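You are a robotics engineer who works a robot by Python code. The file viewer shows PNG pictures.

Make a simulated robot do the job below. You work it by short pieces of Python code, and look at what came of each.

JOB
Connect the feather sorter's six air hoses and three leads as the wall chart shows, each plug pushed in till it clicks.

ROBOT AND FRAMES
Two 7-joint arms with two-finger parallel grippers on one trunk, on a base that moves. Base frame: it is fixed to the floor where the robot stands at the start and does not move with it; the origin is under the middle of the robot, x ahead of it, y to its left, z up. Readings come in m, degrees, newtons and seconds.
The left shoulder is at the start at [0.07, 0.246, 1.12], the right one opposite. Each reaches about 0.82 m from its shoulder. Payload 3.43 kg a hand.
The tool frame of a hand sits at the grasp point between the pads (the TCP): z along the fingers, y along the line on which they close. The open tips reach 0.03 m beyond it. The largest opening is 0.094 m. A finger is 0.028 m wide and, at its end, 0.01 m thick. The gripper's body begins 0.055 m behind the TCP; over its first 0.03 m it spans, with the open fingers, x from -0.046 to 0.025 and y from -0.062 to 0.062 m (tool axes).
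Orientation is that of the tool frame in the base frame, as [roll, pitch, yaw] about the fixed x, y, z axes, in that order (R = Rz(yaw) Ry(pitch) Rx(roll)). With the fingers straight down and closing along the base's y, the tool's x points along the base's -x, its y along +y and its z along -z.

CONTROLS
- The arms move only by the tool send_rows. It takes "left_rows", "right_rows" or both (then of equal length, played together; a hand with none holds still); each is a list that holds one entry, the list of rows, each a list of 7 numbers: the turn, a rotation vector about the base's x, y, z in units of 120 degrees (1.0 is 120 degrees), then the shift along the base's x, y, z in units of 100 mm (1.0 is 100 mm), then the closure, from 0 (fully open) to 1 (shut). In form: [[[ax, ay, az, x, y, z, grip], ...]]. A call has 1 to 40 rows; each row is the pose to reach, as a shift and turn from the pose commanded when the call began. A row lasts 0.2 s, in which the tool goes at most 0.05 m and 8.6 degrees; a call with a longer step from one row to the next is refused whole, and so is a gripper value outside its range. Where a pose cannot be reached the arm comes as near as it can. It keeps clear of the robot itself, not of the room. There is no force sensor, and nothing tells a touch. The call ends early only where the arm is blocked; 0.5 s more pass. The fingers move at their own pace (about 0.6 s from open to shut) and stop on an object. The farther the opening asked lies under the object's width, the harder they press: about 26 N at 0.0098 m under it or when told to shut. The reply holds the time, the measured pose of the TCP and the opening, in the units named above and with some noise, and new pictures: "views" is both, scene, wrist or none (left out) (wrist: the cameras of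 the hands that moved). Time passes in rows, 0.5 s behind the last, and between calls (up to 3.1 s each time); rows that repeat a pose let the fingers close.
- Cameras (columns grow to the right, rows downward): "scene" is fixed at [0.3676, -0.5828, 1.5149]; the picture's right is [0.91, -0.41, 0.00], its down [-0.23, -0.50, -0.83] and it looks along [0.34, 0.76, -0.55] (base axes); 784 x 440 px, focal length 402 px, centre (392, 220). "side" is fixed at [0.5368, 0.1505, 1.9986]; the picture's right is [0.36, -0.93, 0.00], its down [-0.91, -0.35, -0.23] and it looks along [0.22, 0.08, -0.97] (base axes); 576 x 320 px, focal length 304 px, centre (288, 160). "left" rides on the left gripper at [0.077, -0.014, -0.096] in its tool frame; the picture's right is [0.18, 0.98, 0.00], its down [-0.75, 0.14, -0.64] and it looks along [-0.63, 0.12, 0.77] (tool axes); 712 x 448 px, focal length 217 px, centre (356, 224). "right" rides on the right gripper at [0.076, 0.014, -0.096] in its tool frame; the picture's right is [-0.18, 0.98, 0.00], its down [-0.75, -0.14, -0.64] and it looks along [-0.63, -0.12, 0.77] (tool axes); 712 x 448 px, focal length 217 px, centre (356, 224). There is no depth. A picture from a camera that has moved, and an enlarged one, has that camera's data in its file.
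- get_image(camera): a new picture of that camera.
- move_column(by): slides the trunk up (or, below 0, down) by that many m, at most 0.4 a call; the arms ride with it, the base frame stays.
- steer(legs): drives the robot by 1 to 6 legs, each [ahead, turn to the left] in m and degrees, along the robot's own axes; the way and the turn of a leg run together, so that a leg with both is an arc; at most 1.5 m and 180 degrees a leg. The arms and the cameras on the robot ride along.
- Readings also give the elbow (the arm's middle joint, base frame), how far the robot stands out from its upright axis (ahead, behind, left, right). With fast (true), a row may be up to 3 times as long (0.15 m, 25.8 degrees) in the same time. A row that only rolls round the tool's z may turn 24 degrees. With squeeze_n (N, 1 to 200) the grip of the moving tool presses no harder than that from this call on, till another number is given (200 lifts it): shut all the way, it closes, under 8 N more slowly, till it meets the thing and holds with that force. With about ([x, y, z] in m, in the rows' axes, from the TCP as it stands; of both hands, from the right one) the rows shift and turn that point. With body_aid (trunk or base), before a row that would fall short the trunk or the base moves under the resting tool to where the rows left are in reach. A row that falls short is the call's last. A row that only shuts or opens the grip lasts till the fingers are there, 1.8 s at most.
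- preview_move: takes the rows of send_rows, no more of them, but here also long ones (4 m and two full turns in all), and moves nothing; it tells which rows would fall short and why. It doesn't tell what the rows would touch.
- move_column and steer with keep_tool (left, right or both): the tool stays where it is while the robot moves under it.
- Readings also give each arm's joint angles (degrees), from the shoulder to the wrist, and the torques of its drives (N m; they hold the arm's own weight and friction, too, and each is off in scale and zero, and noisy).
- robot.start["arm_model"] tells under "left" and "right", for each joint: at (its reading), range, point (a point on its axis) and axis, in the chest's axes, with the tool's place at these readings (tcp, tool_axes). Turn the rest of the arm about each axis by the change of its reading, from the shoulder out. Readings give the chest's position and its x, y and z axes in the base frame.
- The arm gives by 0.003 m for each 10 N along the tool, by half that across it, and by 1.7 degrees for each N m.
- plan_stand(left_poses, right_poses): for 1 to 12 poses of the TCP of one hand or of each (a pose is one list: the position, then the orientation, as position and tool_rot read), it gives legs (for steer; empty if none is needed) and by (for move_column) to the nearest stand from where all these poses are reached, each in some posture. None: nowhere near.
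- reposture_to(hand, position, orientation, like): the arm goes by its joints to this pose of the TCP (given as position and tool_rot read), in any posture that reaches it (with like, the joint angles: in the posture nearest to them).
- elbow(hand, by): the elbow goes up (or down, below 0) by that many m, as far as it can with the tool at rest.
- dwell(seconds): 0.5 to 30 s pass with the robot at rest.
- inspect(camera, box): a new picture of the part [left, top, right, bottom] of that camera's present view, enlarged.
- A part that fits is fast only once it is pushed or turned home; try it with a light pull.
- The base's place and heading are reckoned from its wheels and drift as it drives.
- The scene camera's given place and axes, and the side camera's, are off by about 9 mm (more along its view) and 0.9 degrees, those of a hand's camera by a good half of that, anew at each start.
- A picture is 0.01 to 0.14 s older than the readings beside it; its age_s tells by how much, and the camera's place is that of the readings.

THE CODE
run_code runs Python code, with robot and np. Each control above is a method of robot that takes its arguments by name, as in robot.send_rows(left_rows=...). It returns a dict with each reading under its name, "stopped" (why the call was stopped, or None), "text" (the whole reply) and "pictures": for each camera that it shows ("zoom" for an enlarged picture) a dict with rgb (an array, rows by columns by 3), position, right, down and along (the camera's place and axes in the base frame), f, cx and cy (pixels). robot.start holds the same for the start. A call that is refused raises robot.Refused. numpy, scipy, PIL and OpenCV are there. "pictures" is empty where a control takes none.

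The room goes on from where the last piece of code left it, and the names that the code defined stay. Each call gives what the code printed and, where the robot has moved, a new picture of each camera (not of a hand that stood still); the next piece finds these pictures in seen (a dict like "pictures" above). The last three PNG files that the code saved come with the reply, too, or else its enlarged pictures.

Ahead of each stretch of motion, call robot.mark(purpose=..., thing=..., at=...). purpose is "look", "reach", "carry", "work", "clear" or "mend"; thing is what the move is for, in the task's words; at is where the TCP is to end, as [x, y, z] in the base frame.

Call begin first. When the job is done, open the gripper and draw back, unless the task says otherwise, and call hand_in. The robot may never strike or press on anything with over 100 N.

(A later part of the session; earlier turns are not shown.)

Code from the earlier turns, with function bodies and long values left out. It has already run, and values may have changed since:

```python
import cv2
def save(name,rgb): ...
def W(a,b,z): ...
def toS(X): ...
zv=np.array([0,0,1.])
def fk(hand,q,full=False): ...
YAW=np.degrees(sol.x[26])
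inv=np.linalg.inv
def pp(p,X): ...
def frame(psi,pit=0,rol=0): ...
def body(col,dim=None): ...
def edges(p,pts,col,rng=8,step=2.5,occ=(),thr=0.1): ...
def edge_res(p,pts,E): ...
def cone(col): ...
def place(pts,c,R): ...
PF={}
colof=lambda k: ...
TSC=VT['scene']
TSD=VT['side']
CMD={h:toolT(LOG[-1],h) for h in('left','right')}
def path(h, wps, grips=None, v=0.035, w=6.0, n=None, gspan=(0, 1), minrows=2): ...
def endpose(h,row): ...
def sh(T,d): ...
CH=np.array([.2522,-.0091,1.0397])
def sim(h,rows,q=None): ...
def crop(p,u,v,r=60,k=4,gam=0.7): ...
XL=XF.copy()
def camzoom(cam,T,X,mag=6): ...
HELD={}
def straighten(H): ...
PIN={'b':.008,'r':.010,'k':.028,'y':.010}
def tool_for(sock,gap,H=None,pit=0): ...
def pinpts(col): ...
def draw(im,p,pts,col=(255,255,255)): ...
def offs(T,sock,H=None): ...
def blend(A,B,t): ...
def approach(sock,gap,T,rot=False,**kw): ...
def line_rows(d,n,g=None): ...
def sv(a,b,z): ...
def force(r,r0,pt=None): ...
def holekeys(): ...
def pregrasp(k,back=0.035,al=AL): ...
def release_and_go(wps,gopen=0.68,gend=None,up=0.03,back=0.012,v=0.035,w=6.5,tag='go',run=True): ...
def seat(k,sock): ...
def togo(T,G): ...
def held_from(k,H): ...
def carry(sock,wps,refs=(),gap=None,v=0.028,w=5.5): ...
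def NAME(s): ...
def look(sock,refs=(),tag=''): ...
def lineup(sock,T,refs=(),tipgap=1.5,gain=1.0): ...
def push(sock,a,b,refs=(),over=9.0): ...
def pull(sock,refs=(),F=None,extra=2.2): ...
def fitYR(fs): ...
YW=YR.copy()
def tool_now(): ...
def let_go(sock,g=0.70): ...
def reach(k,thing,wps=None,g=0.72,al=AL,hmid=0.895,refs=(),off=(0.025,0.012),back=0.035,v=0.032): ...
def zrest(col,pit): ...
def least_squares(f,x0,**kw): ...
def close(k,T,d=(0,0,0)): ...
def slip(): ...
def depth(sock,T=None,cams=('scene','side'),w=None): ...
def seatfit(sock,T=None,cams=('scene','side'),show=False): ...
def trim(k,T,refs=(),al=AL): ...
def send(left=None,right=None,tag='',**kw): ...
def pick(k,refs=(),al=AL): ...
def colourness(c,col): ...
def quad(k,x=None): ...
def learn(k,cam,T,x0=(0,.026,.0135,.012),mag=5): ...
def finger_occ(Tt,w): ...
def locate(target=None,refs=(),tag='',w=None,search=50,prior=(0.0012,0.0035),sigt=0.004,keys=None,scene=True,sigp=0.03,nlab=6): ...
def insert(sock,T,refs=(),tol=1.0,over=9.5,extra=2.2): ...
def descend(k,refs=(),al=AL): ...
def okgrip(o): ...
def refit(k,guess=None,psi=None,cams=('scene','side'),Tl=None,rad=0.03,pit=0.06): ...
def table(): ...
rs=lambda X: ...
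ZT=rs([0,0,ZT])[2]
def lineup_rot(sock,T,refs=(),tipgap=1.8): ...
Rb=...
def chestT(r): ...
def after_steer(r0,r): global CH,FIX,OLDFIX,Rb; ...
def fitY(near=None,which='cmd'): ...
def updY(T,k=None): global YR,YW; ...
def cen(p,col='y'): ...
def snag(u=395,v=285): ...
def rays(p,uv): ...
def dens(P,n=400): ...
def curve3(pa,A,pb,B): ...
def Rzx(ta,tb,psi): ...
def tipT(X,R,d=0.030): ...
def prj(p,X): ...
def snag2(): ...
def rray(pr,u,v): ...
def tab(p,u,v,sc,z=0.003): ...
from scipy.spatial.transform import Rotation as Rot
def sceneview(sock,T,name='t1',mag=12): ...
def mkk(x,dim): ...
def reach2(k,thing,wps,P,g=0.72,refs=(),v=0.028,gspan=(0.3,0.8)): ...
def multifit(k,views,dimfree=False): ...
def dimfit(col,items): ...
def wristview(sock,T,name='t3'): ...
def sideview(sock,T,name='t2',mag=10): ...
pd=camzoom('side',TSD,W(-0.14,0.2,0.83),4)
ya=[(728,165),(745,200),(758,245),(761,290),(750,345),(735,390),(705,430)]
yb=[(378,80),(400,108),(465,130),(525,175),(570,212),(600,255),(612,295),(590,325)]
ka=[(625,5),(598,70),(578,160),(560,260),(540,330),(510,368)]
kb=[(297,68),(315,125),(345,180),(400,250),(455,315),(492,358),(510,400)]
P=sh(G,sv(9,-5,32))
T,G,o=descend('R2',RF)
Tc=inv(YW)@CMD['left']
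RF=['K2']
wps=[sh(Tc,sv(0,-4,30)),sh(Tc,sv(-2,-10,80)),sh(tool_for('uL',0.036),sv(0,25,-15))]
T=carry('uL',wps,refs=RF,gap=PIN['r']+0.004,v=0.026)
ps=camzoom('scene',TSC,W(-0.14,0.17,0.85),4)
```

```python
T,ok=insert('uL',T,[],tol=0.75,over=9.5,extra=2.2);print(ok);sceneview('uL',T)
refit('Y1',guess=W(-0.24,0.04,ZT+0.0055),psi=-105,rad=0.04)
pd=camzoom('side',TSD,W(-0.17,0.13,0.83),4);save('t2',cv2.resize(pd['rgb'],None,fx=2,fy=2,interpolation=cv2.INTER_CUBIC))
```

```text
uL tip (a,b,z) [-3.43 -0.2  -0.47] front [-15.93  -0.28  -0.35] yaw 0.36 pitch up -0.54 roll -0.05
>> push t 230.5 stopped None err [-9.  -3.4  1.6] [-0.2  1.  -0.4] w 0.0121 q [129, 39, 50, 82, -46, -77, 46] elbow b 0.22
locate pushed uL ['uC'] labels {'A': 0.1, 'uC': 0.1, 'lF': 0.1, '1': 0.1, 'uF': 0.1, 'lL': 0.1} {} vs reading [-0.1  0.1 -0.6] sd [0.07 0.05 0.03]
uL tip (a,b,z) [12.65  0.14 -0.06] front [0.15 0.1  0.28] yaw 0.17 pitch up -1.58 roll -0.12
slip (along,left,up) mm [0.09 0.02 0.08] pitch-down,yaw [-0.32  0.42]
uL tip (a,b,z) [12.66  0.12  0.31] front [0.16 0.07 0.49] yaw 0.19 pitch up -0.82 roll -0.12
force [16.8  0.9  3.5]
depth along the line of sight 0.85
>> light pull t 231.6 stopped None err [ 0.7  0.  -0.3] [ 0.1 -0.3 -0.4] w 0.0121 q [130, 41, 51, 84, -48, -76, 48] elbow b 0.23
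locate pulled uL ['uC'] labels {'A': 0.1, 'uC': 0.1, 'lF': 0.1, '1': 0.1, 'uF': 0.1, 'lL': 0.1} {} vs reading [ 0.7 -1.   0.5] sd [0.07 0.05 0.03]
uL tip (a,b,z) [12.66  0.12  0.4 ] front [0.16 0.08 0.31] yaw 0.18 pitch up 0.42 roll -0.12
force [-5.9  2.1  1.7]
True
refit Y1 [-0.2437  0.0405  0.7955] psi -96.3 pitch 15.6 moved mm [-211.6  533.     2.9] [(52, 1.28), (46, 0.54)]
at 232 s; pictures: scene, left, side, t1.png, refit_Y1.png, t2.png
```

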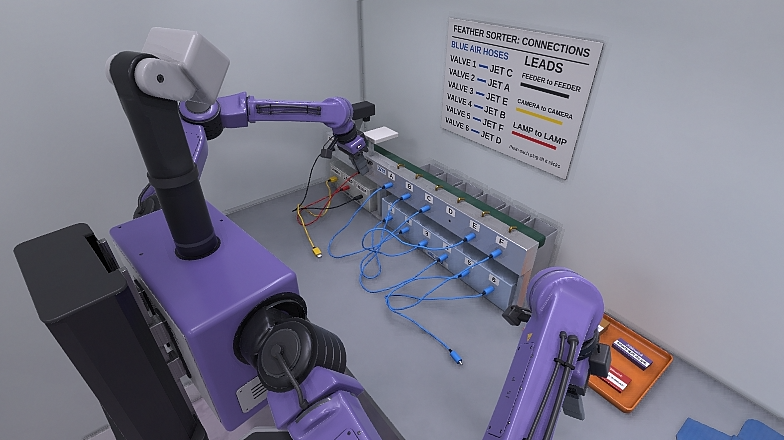

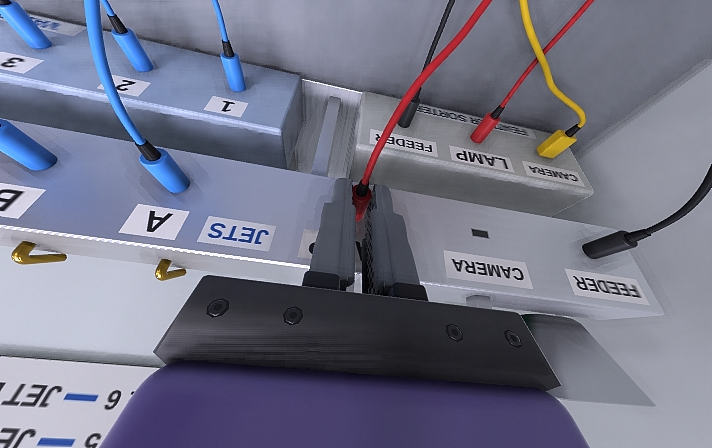

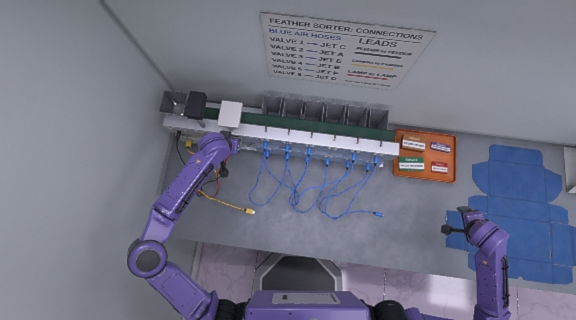

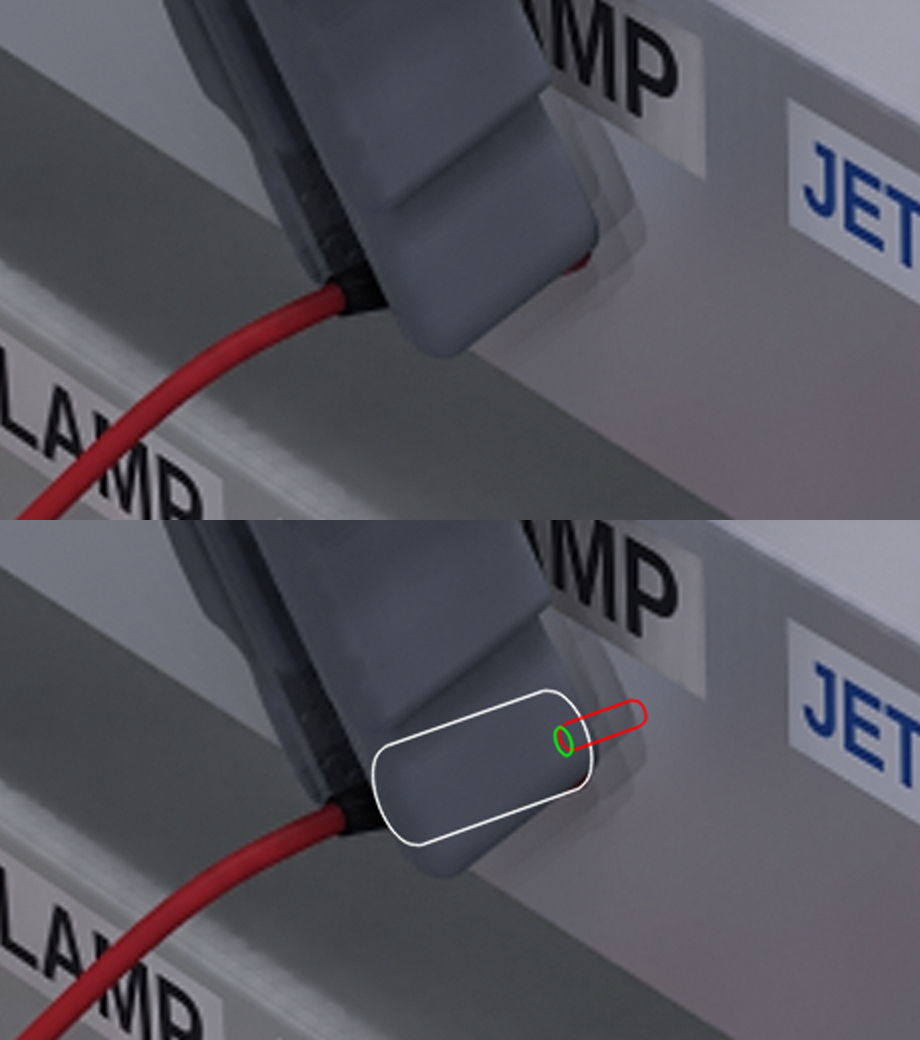

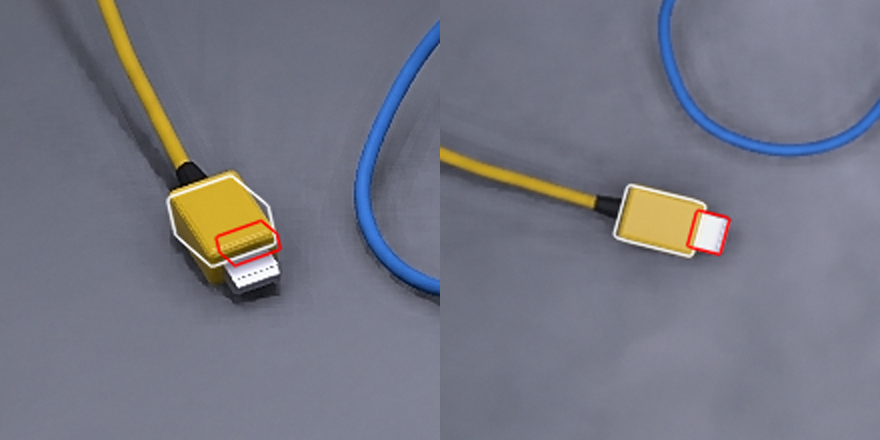

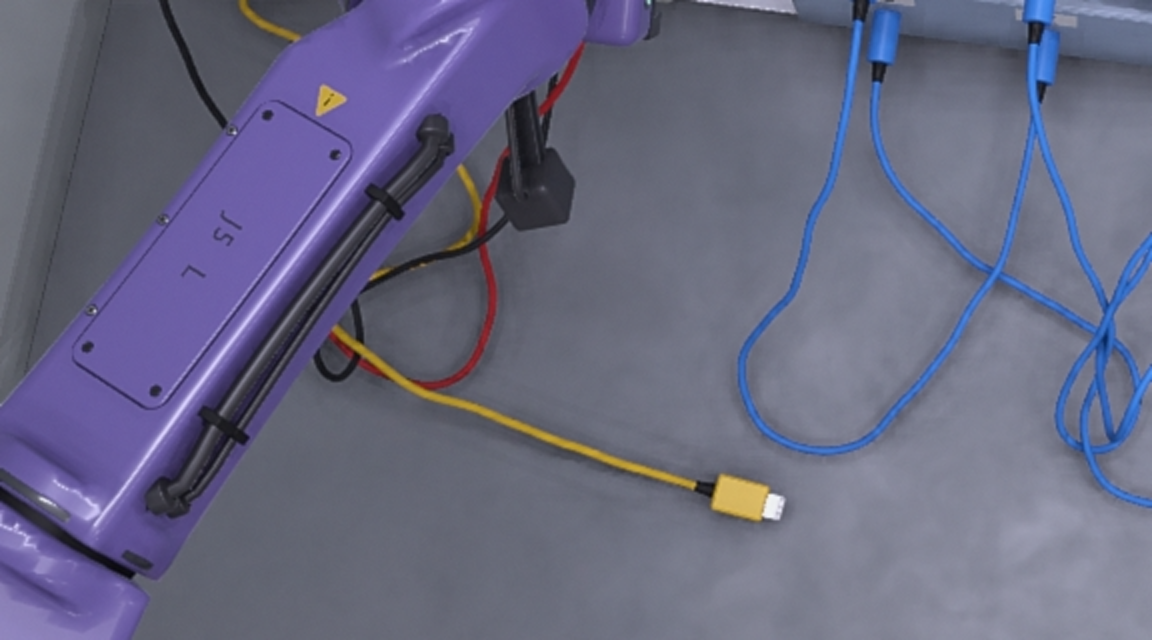

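```python
def fit6(k,views,x0,show='t1'):
    col=colof(k);B=body(col);x=np.array(x0,float)
    def mk(x): return x[:3],frame(x[3],x[4])@Rot.from_rotvec([x[5],0,0]).as_matrix()
    for rg in(12,8,5,3,3):
        Es=[edges(p_,place(B,*mk(x)),col,rg,occ=[place(cone(col),*mk(x)),place(pinpts(col),*mk(x))]) for p_ in views]
        xp=x.copy();s=least_squares(lambda y:np.concatenate([edge_res(p_,place(B,*mk(y)),E) for p_,E in zip(views,Es)]+[(y-xp)/[.01,.01,.005,.3,.2,.1]]),x,x_scale=[1e-3]*3+[.03]*3,loss='soft_l1');x=s.x
    c,R=mk(x);print('fit6',k,toS(c).round(4),'psi',round(np.degrees(x[3])-YAW,1),'pitch,roll',np.degrees(x[4:]).round(1),'lowest',round((place(B,c,R)[:,2].min()-ZT)*1000,2),[(len(E),round(float(np.median(np.abs(edge_res(p_,place(B,c,R),E)))),2)) for p_,E in zip(views,Es)])
    ims=[]
    for p_ in views:
        im=p_['rgb'].copy();draw(im,p_,place(B,c,R));draw(im,p_,place(pinpts(col),c,R),(255,0,0));u,v=pp(p_,c)[0];ims.append(crop({'rgb':im},u,v,110,2,1))
    save(show,np.hstack(ims));return x
c=W(-0.2437,0.0405,0.795);vs=[camzoom('scene',TSC,c,8),camzoom('side',TSD,c,8)]
x=fit6('Y1',vs,np.r_[c,np.radians(YAW-96),np.radians(-10),0])
PF['Y1']=x[:5].copy();print(zrest('y',x[4]))
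```

```text
fit6 Y1 [-0.2435  0.0403  0.7933] psi -96.1 pitch,roll [-6.3  0.9] lowest -0.58 [(63, 0.22), (48, 0.27)]
0.7938103506769282
at 232 s; pictures: t1.png
```

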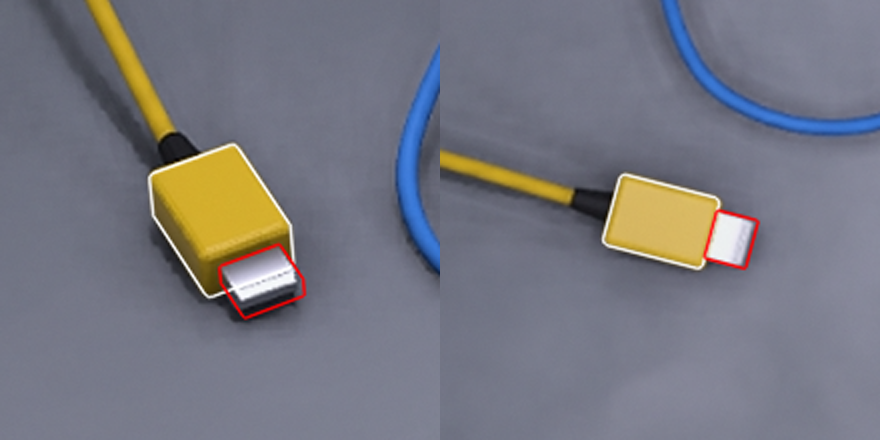

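```python
PF['Y1'][2]=zrest('y',PF['Y1'][4]);ALY=17
G,P=pregrasp('Y1',al=ALY);Tc=inv(YW)@CMD['left']
w1=sh(Tc,sv(-14,0,25));w2=blend(w1,P,0.5);w2[:3,3]=W(-0.17,0.10,0.99);w3=sh(P,sv(3,8,45))
wpsY=[w1,w2,w3]
rows=path('left',[YW@T_ for T_ in wpsY]+[YW@P,YW@G],v=0.034,w=7);print(len(rows))
print(robot.preview_move(left_rows=[rows.tolist()])['text'])
Q=sim('left',rows);print(Q[::3].round(0),Q[-1].round(0))
for q_,row in zip(Q[::3],rows[::3]):
    P_,R_,pts,axs=fk('left',q_[:7],True);T_=inv(YW)@endpose('left',row);print([toS(Rb@x+CH).round(2).tolist() for x in (pts[3],pts[5],P_)],'cam',toS((T_@XL)[:3,3]).round(2))
```

```text
21
every row is in reach
[[131.  42.  51.  85. -47. -78.  49.   0.]
 [136.  50.  52.  96. -48. -81.  47.   0.]
 [136.  61.  56. 106. -45. -86.  29.   0.]
 [134.  67.  60. 112. -39. -91.  10.   0.]
 [129.  71.  63. 115. -35. -96. -11.   0.]
 [123.  72.  63. 119. -35. -96. -28.   0.]
 [115.  71.  61. 122. -47. -85. -34.   0.]] [111.  69.  59. 122. -53. -79. -35.   0.]
[[-0.41, 0.23, 1.18], [-0.1, 0.11, 1.16], [-0.03, 0.11, 0.99]] cam [-0.14  0.1   1.05]
[[-0.45, 0.25, 1.18], [-0.14, 0.12, 1.17], [-0.07, 0.11, 1.0]] cam [-0.19  0.11  1.06]
[[-0.48, 0.28, 1.15], [-0.18, 0.13, 1.17], [-0.12, 0.1, 0.99]] cam [-0.23  0.14  1.06]
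[[-0.5, 0.3, 1.12], [-0.21, 0.14, 1.16], [-0.17, 0.09, 0.98]] cam [-0.25  0.17  1.05]
[[-0.51, 0.31, 1.11], [-0.22, 0.14, 1.14], [-0.2, 0.08, 0.96]] cam [-0.25  0.18  1.03]
[[-0.5, 0.31, 1.09], [-0.22, 0.13, 1.1], [-0.22, 0.07, 0.92]] cam [-0.24  0.18  0.99]
[[-0.49, 0.31, 1.08], [-0.23, 0.11, 1.03], [-0.23, 0.06, 0.85]] cam [-0.25  0.17  0.92]
at 232 s; pictures: scene, side
```

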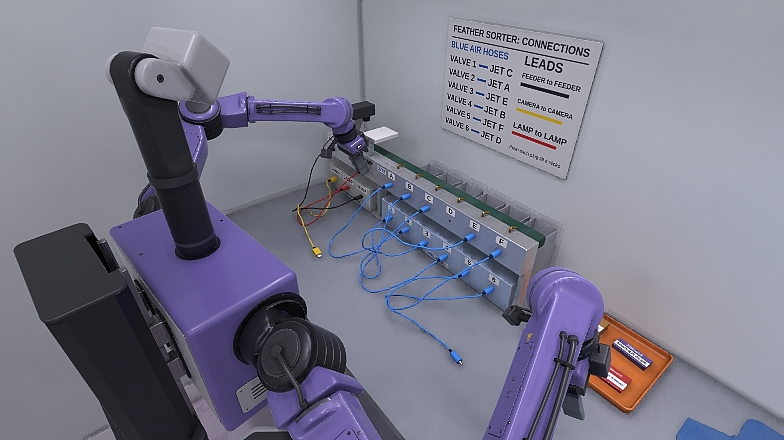

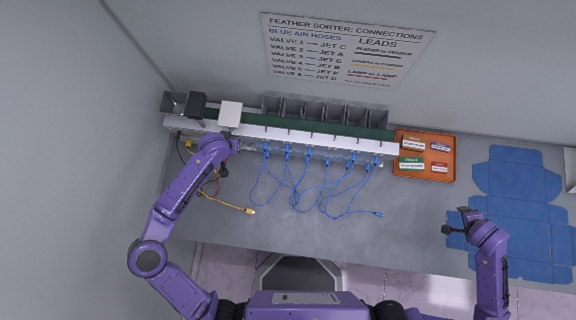

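```python
let_go('uL',0.72)
G,P=pregrasp('Y1',al=ALY);robot.mark(purpose='reach',thing='camera lead plug',at=[float(x) for x in (YW@G)[:3,3]])
rows=path('left',[YW@T_ for T_ in wpsY]+[YW@P],grips=0.66,gspan=(0.3,0.8),v=0.034,w=7)
send(rows,tag='pre Y1');T=locate('Y1',[],'pre Y1',sigt=0.0005,prior=(0.0025,0.005))
save('t1',camzoom('scene',TSC,PF['Y1'][:3]+zv*.02,6)['rgb'])
G,P=pregrasp('Y1',al=ALY);togo(T,G)
```

```text
>> open t 232.7 stopped None err [-0.8 -0.6  1. ] [ 0.2 -0.   0.2] w 0.0264 q [130, 41, 50, 85, -48, -76, 48] elbow b 0.22
>> pre Y1 t 237.8 stopped None err [-0.4 -0.7 -0.1] [ 0.  -0.2  0. ] w 0.0319 q [122, 70, 53, 122, -46, -83, -35] elbow b 0.31
locate pre Y1 [] labels {'1': 0.1, '2': 0.1} {'Y1': (142, 0.3)} vs reading [-1.  -0.2 -0.6] sd [0.34 0.26 0.25] plug shift [-0.07  0.38] -0.4 pitch up -4.6
to go fwd,left,up [  9.55   0.51 -32.68] yaw -0.5
at 238 s; pictures: scene, left, side, loc.png, t1.png
```

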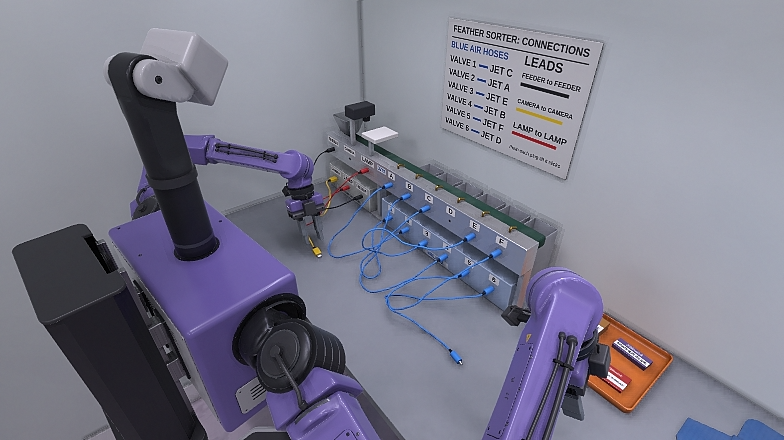

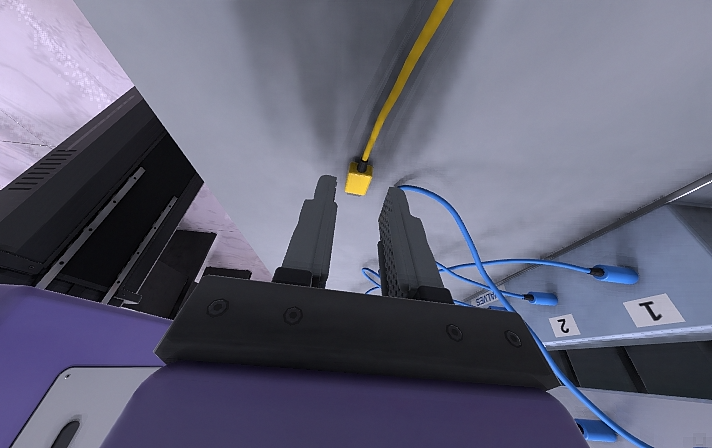

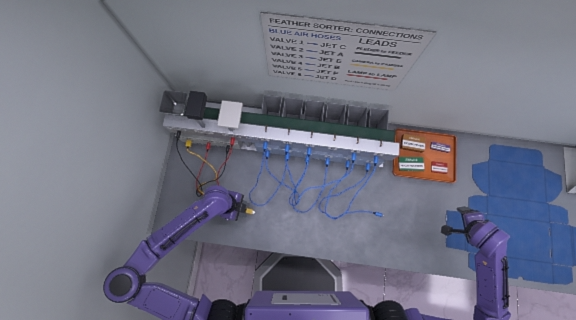

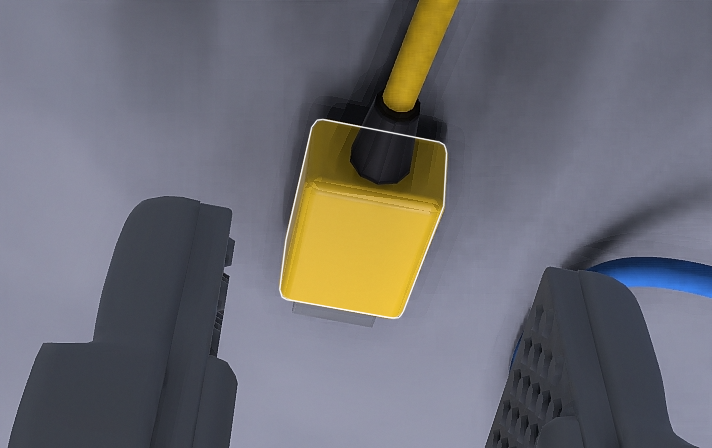

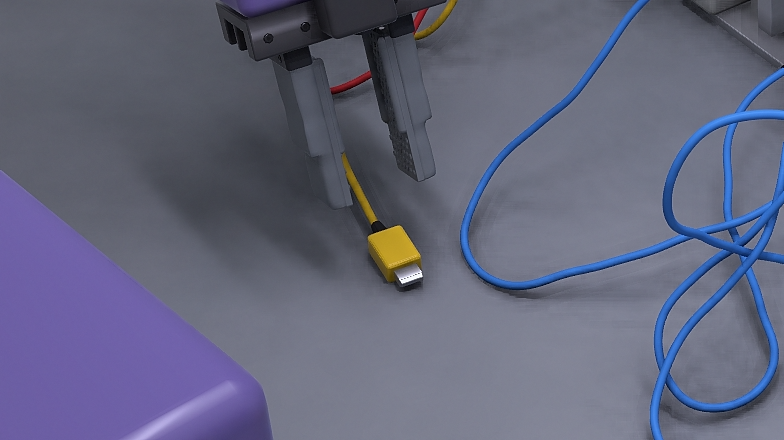

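```python
ok=pick('Y1',[],al=ALY);print(ok)
save('t1',camzoom('scene',TSC,PF['Y1'][:3]+zv*.01,8)['rgb'])
```

```text
>> down Y1 t 238.9 stopped None err [-0.5 -1.6  0.8] [ 0.  -0.1 -0.1] w 0.0319 q [118, 67, 52, 122, -51, -76, -37] elbow b 0.3
locate at Y1 [] labels {'2': 0.1} {'Y1': (143, 0.3)} vs reading [ 0.6  0.2 -0. ] sd [0.51 0.5  0.62] plug shift [ 0.01 -0.31] -1.1 pitch up -4.2
to go fwd,left,up [ 0.19 -0.27 -0.76] yaw -1.1
>> close Y1 t 239.5 stopped None err [-0.3 -1.7  0.6] [ 0.  -0.1 -0.1] w 0.0168 q [118, 67, 52, 122, -51, -76, -37] elbow b 0.3
in hand: n 40 res 0.41 shift (along,left,up) mm [-0.09 -0.16  0.08] yaw,pitch-down [ 0.21 -1.22]
held Y1 [-3.59 -0.16 29.98] [-0.94   0.004  0.342] finger margin 2.73
True
at 240 s; pictures: scene, left, side, loc.png, inhand.png, t1.png
```

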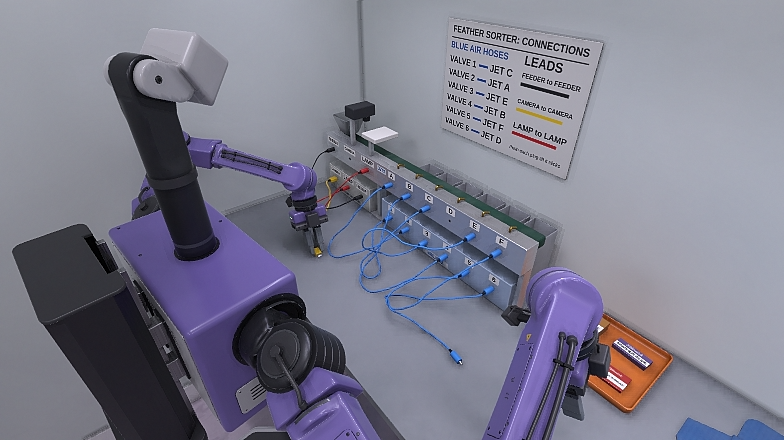

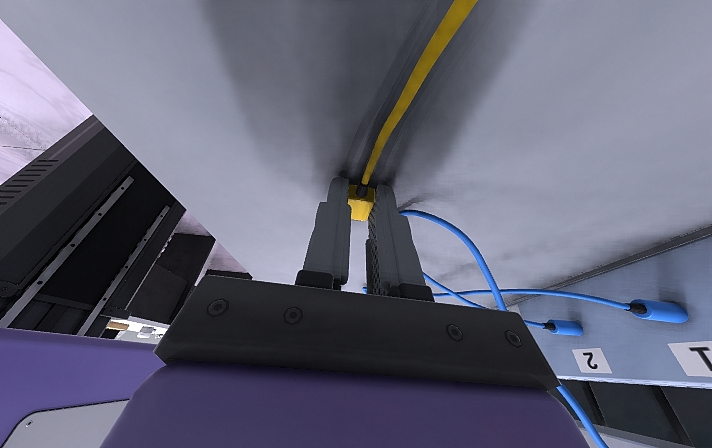

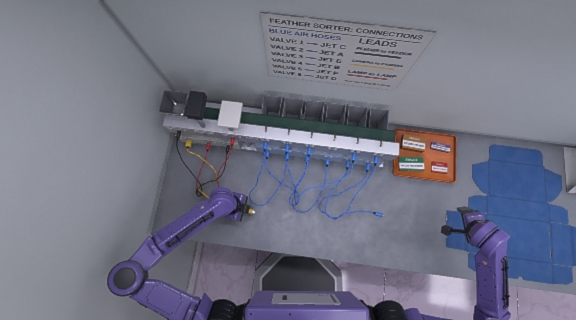

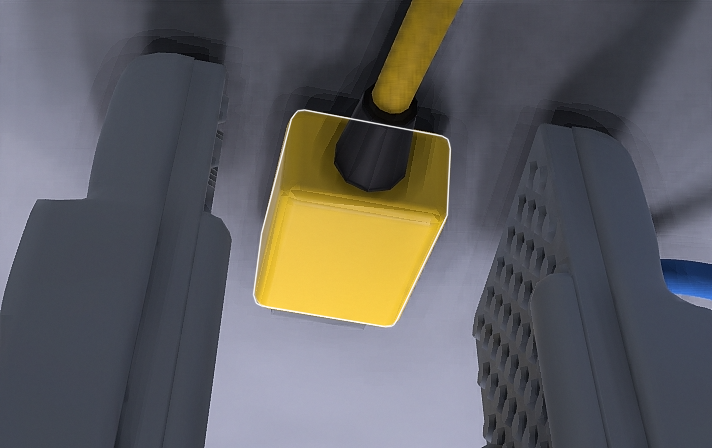

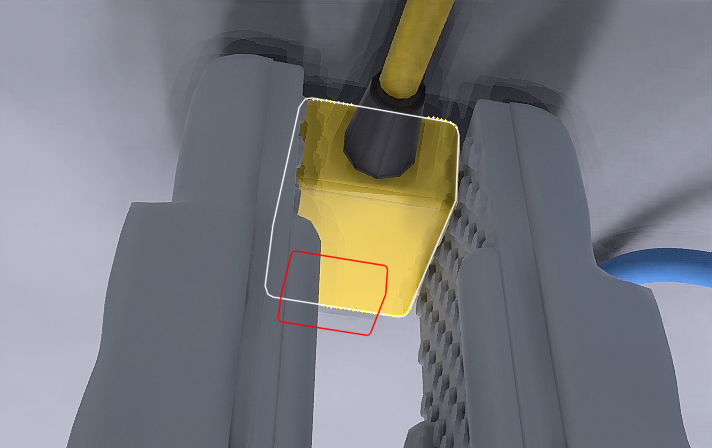

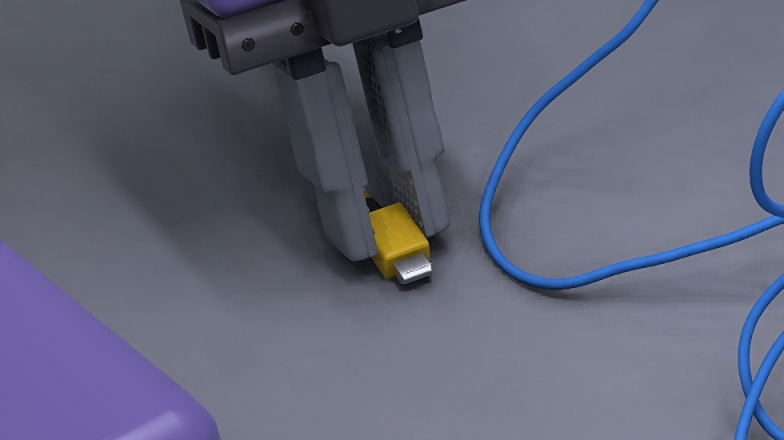

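```python
Tc=inv(YW)@CMD['left'];Te=tool_for('uC',0.075)
w1=sh(Tc,sv(2,8,35));w2=blend(Tc,Te,0.4);w2[:3,3]=W(-0.215,0.125,0.935);w3=blend(Tc,Te,0.8);w3[:3,3]=W(-0.16,0.19,0.98)
RF=['K2','R2']
T=carry('uC',[w1,w2,w3,Te],refs=RF,gap=PIN['y']+0.004,v=0.032,w=7)
sceneview('uC',T);wristview('uC',T,'t2')
ps=camzoom('scene',TSC,W(-0.14,0.2,0.87),4);save('t3',cv2.resize(ps['rgb'],None,fx=1.7,fy=1.7,interpolation=cv2.INTER_CUBIC))
```

```text
every row is in reach
>> to uC t 244.2 stopped None err [-1.3 -2.9  0.9] [ 0.1 -0.  -0.1] w 0.0168 q [126, 51, 56, 78, -49, -83, 37] elbow b 0.26
locate pre uC [] labels {'uL': 0.1, 'uF': 0.1, 'lL': 0.1, 'lF': 0.1, 'lC': 0.1, '1': 0.2} {'K2': (140, 1.9), 'R2': (138, 1.7)} vs reading [ 1.3  1.4 -0. ] sd [0.08 0.1  0.07]
slip (along,left,up) mm [ 0.01 -0.02 -0.02] pitch-down,yaw [ 0.3  -0.05]
uC tip (a,b,z) [-4.01 -0.01  0.02] front [-14.51   0.     0.11] yaw -0.05 pitch up -0.52 roll 0.01
at 244 s; pictures: scene, left, side, t1.png, t2.png, t3.png
```

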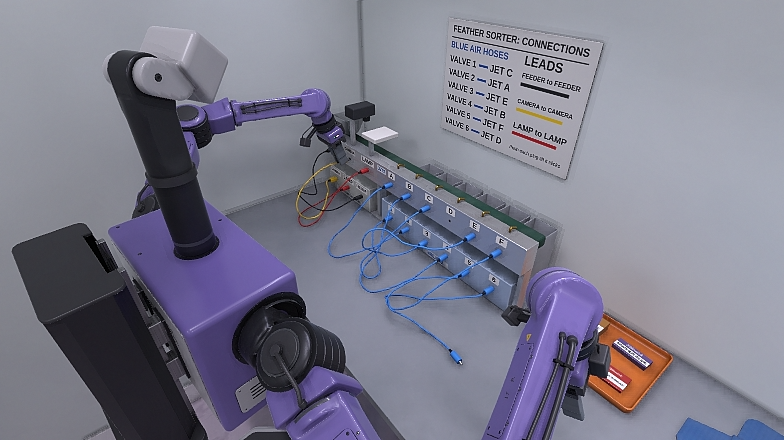

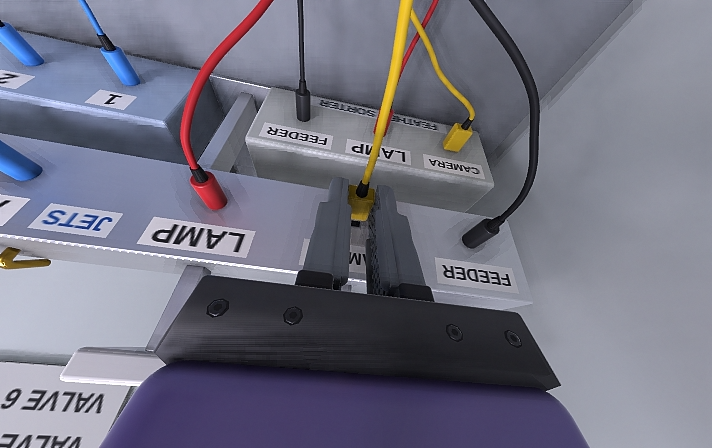

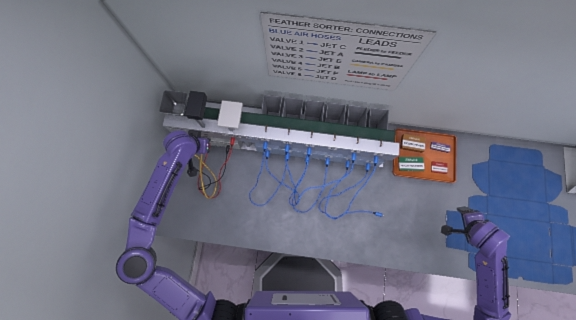

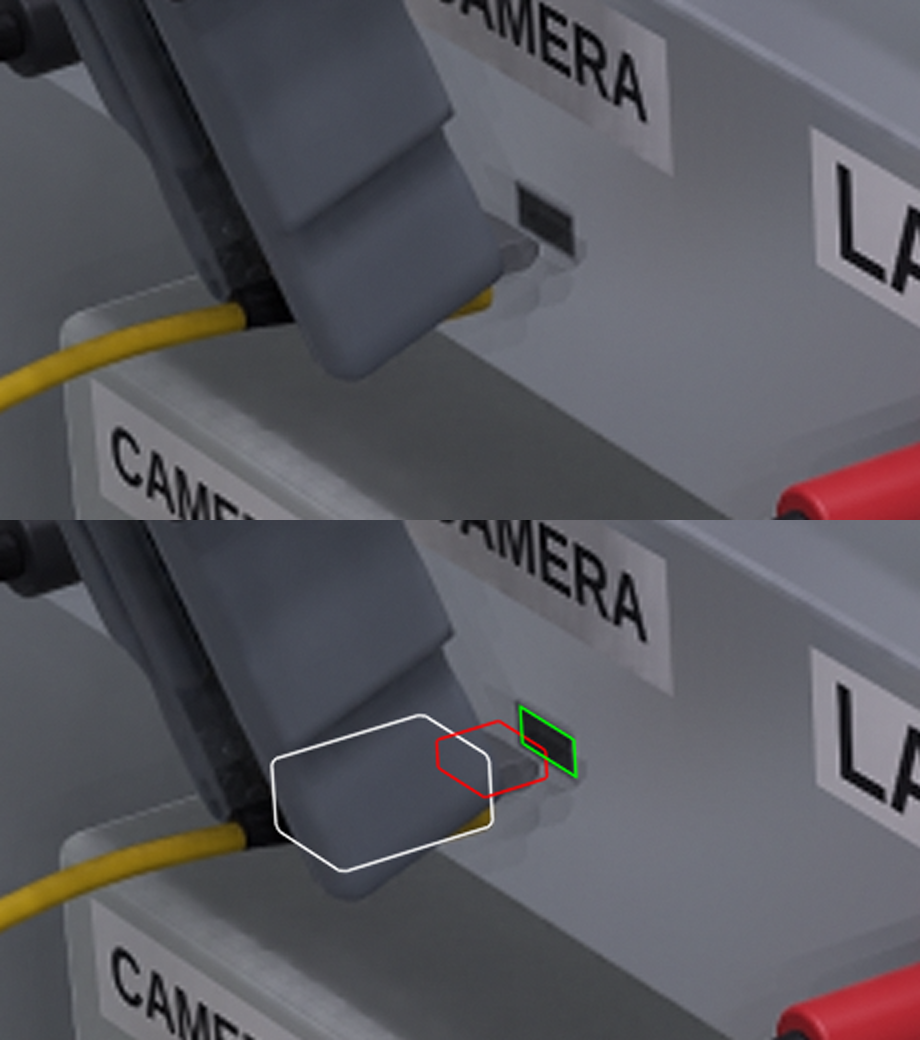

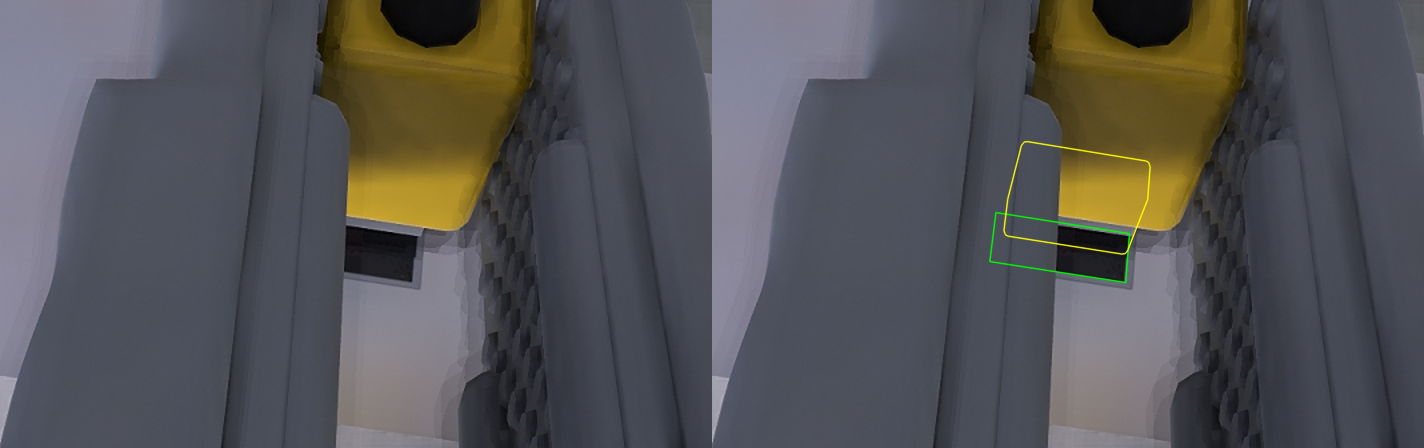

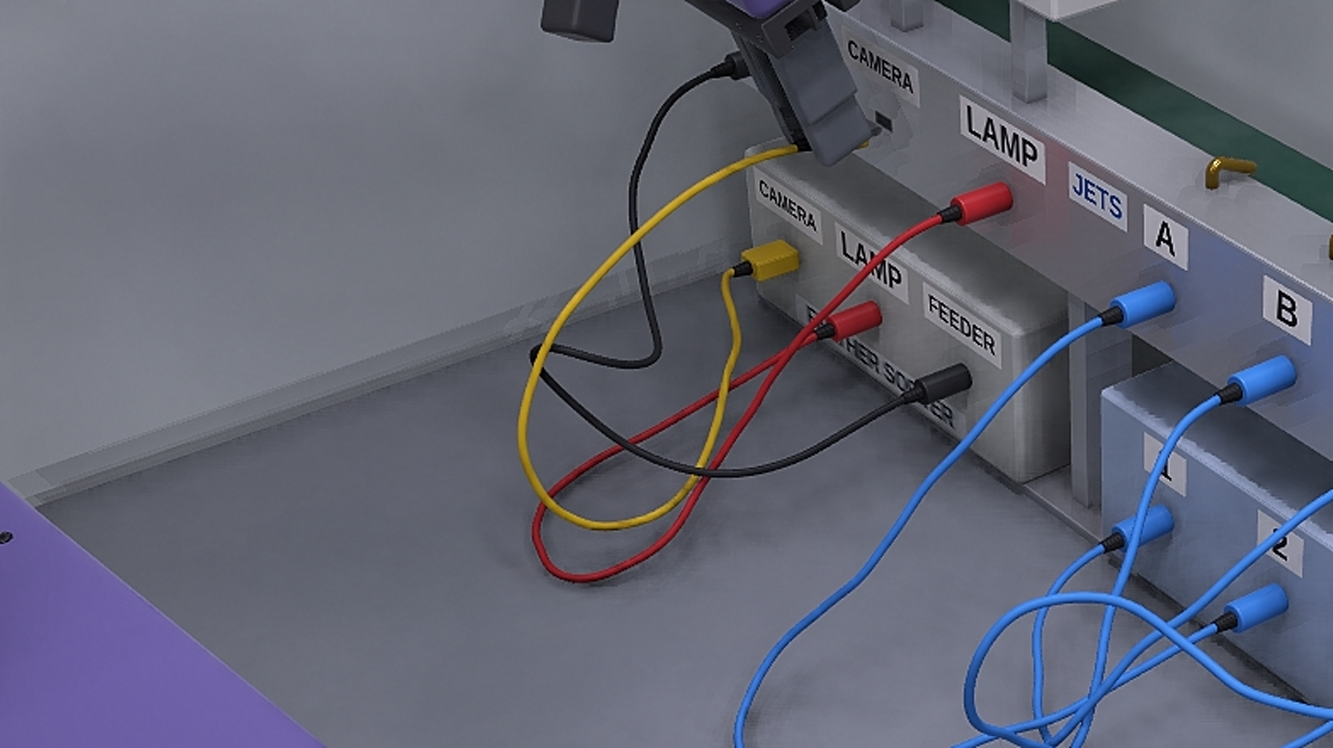

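```python
T,ok=insert('uC',T,[],tol=1.0,over=9.5,extra=2.4);print(ok);sceneview('uC',T)
```

```text
uC tip (a,b,z) [-4.01 -0.01  0.02] front [-14.51   0.     0.11] yaw -0.05 pitch up -0.52 roll 0.01
>> push t 246.0 stopped None err [-10.5  -3.2   1.3] [-0.3  1.1 -0.1] w 0.0168 q [123, 46, 56, 70, -45, -84, 34] elbow b 0.25
locate pushed uC [] labels {'uL': 0.1, 'uF': 0.1, 'lL': 0.1, 'lF': 0.1, 'lC': 0.1, '1': 0.2} {} vs reading [ 0.1 -0.5  0.9] sd [0.07 0.08 0.06]
uC tip (a,b,z) [9.83 0.18 0.42] front [-0.66  0.22  0.73] yaw -0.19 pitch up -1.71 roll -0.12
slip (along,left,up) mm [-0.01 -0.02 -0.  ] pitch-down,yaw [ 0.47 -0.97]
uC tip (a,b,z) [ 9.81 -0.19  0.36] front [-0.68  0.02  0.71] yaw -1.11 pitch up -1.88 roll -0.14
force [24.1  2.3  2.4]
depth along the line of sight 0.33
>> light pull t 247.2 stopped None err [0.8 0.2 1.6] [ 0.  -0.3 -0. ] w 0.0168 q [125, 49, 55, 75, -48, -82, 35] elbow b 0.25
locate pulled uC [] labels {'uL': 0.1, 'uF': 0.1, 'lL': 0.1, 'lF': 0.1, 'lC': 0.1, '1': 0.2} {} vs reading [-0.5 -1.3 -0.2] sd [0.07 0.07 0.05]
uC tip (a,b,z) [ 9.79 -0.19  0.5 ] front [-0.71 -0.01  0.56] yaw -0.97 pitch up -0.34 roll 0.02
force [-2.1  0.6 -0.9]
True
at 247 s; pictures: scene, left, side, inhand.png, t1.png
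```

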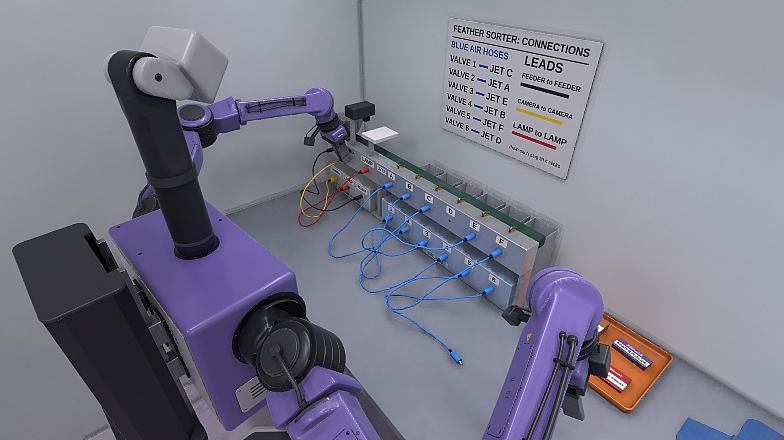

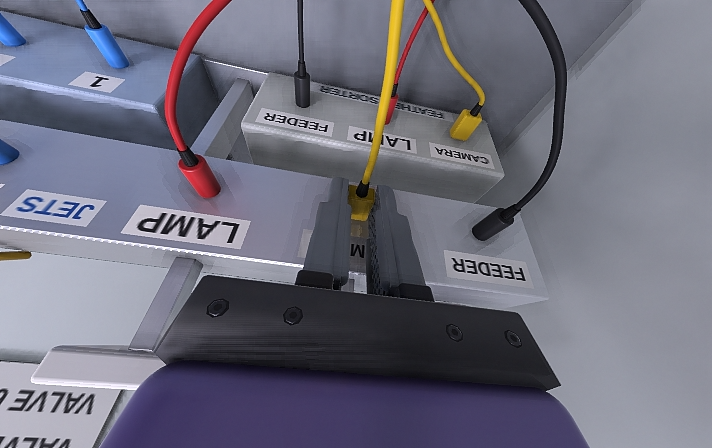

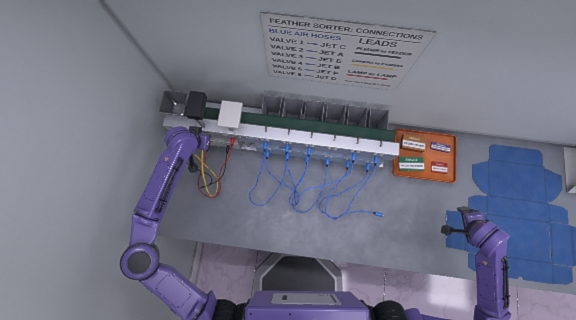

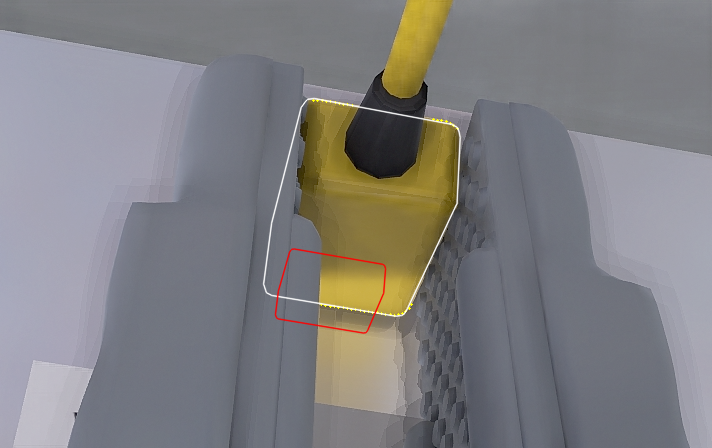

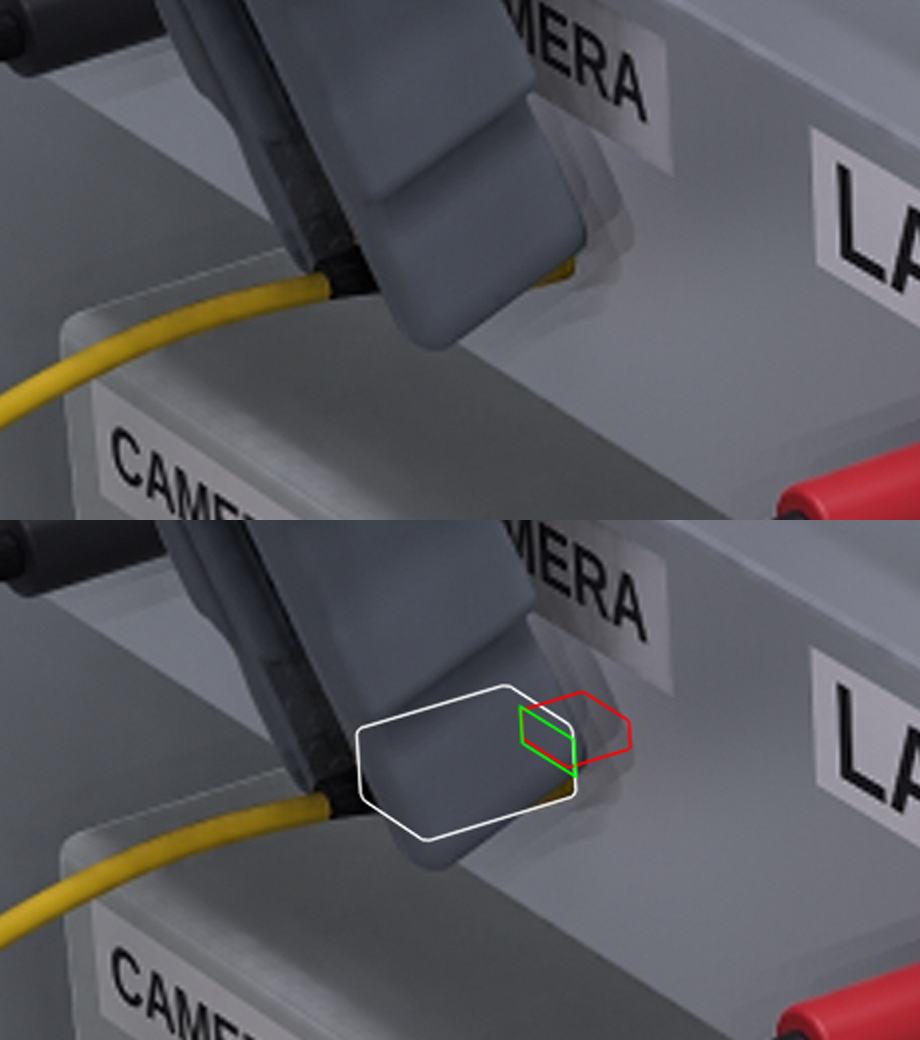

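```python
r=send(line_rows(sv(-1.6,0,0),1),tag='light pull');T,a,b=look('uC',[],'pulled');print('force',force(r,HELD['r0'])[0]);slip();offs(T,'uC')
for s_ in('uL','uF','lL','lF','lC'): depth(s_,T)
c=W(-0.19,-0.435,ZT+0.007)
refit('H6b',guess=c,psi=-95,rad=0.04)
vs=[camzoom('scene',TSC,PF['H6b'][:3],8),camzoom('side',TSD,PF['H6b'][:3],8)]
x=fit6('H6b',vs,np.r_[PF['H6b'][:4],-0.1,0])
ps=camzoom('scene',TSC,W(-0.13,-0.33,0.85),3.5);save('t3',cv2.resize(ps['rgb'],None,fx=1.8,fy=1.8,interpolation=cv2.INTER_CUBIC))
```

```text
>> light pull t 247.5 stopped None err [2.3 0.5 1.4] [ 0.3 -0.6 -0.1] w 0.0168 q [125, 49, 55, 75, -48, -82, 36] elbow b 0.26
locate pulled uC [] labels {'uL': 0.1, 'uF': 0.1, 'lL': 0.1, 'lF': 0.1, 'lC': 0.1, '1': 0.2} {} vs reading [-0.5 -1.3 -0.2] sd [0.07 0.07 0.06]
uC tip (a,b,z) [ 9.78 -0.18  0.5 ] front [-0.72 -0.02  0.52] yaw -0.91 pitch up -0.13 roll 0.06
force [-6.1  0.8 -3.2]
slip (along,left,up) mm [ 0.02 -0.01 -0.01] pitch-down,yaw [ 0.58 -0.05]
uC tip (a,b,z) [9.8  0.2  0.45] front [-0.7  0.2  0.5] yaw 0.01 pitch up -0.23 roll 0.06
depth uL {'scene': (np.float64(0.49), 51, 0.17), 'side': (np.float64(-0.19), 44, 0.15), 'left': (np.float64(-0.08), 139, 1.07)}
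depth uF {'scene': (np.float64(0.09), 28, 0.31), 'side': (np.float64(-2.07), 18, 2.55), 'left': (np.float64(-0.1), 138, 0.65)}
depth lL {'scene': (np.float64(0.3), 44, 0.19), 'side': (np.float64(0.26), 10, 0.17), 'left': (np.float64(0.19), 65, 0.42)}
depth lF {'scene': (np.float64(0.63), 47, 0.13), 'side': (np.float64(0.68), 39, 0.19), 'left': (np.float64(0.57), 136, 0.52)}
depth lC {'scene': (np.float64(-0.14), 47, 0.23), 'side': None, 'left': (np.float64(-0.17), 144, 1.26)}
refit H6b [-0.1877 -0.465   0.7938] psi -95.6 pitch -0.1 moved mm [-106.5   25.5    0. ] [(72, 0.69), (43, 0.63)]
fit6 H6b [-0.1875 -0.4649  0.7933] psi -95.9 pitch,roll [-5.  -3.7] lowest -1.51 [(95, 0.28), (49, 0.4)]
at 248 s; pictures: scene, side, refit_H6b.png, t1.png, t3.png
```

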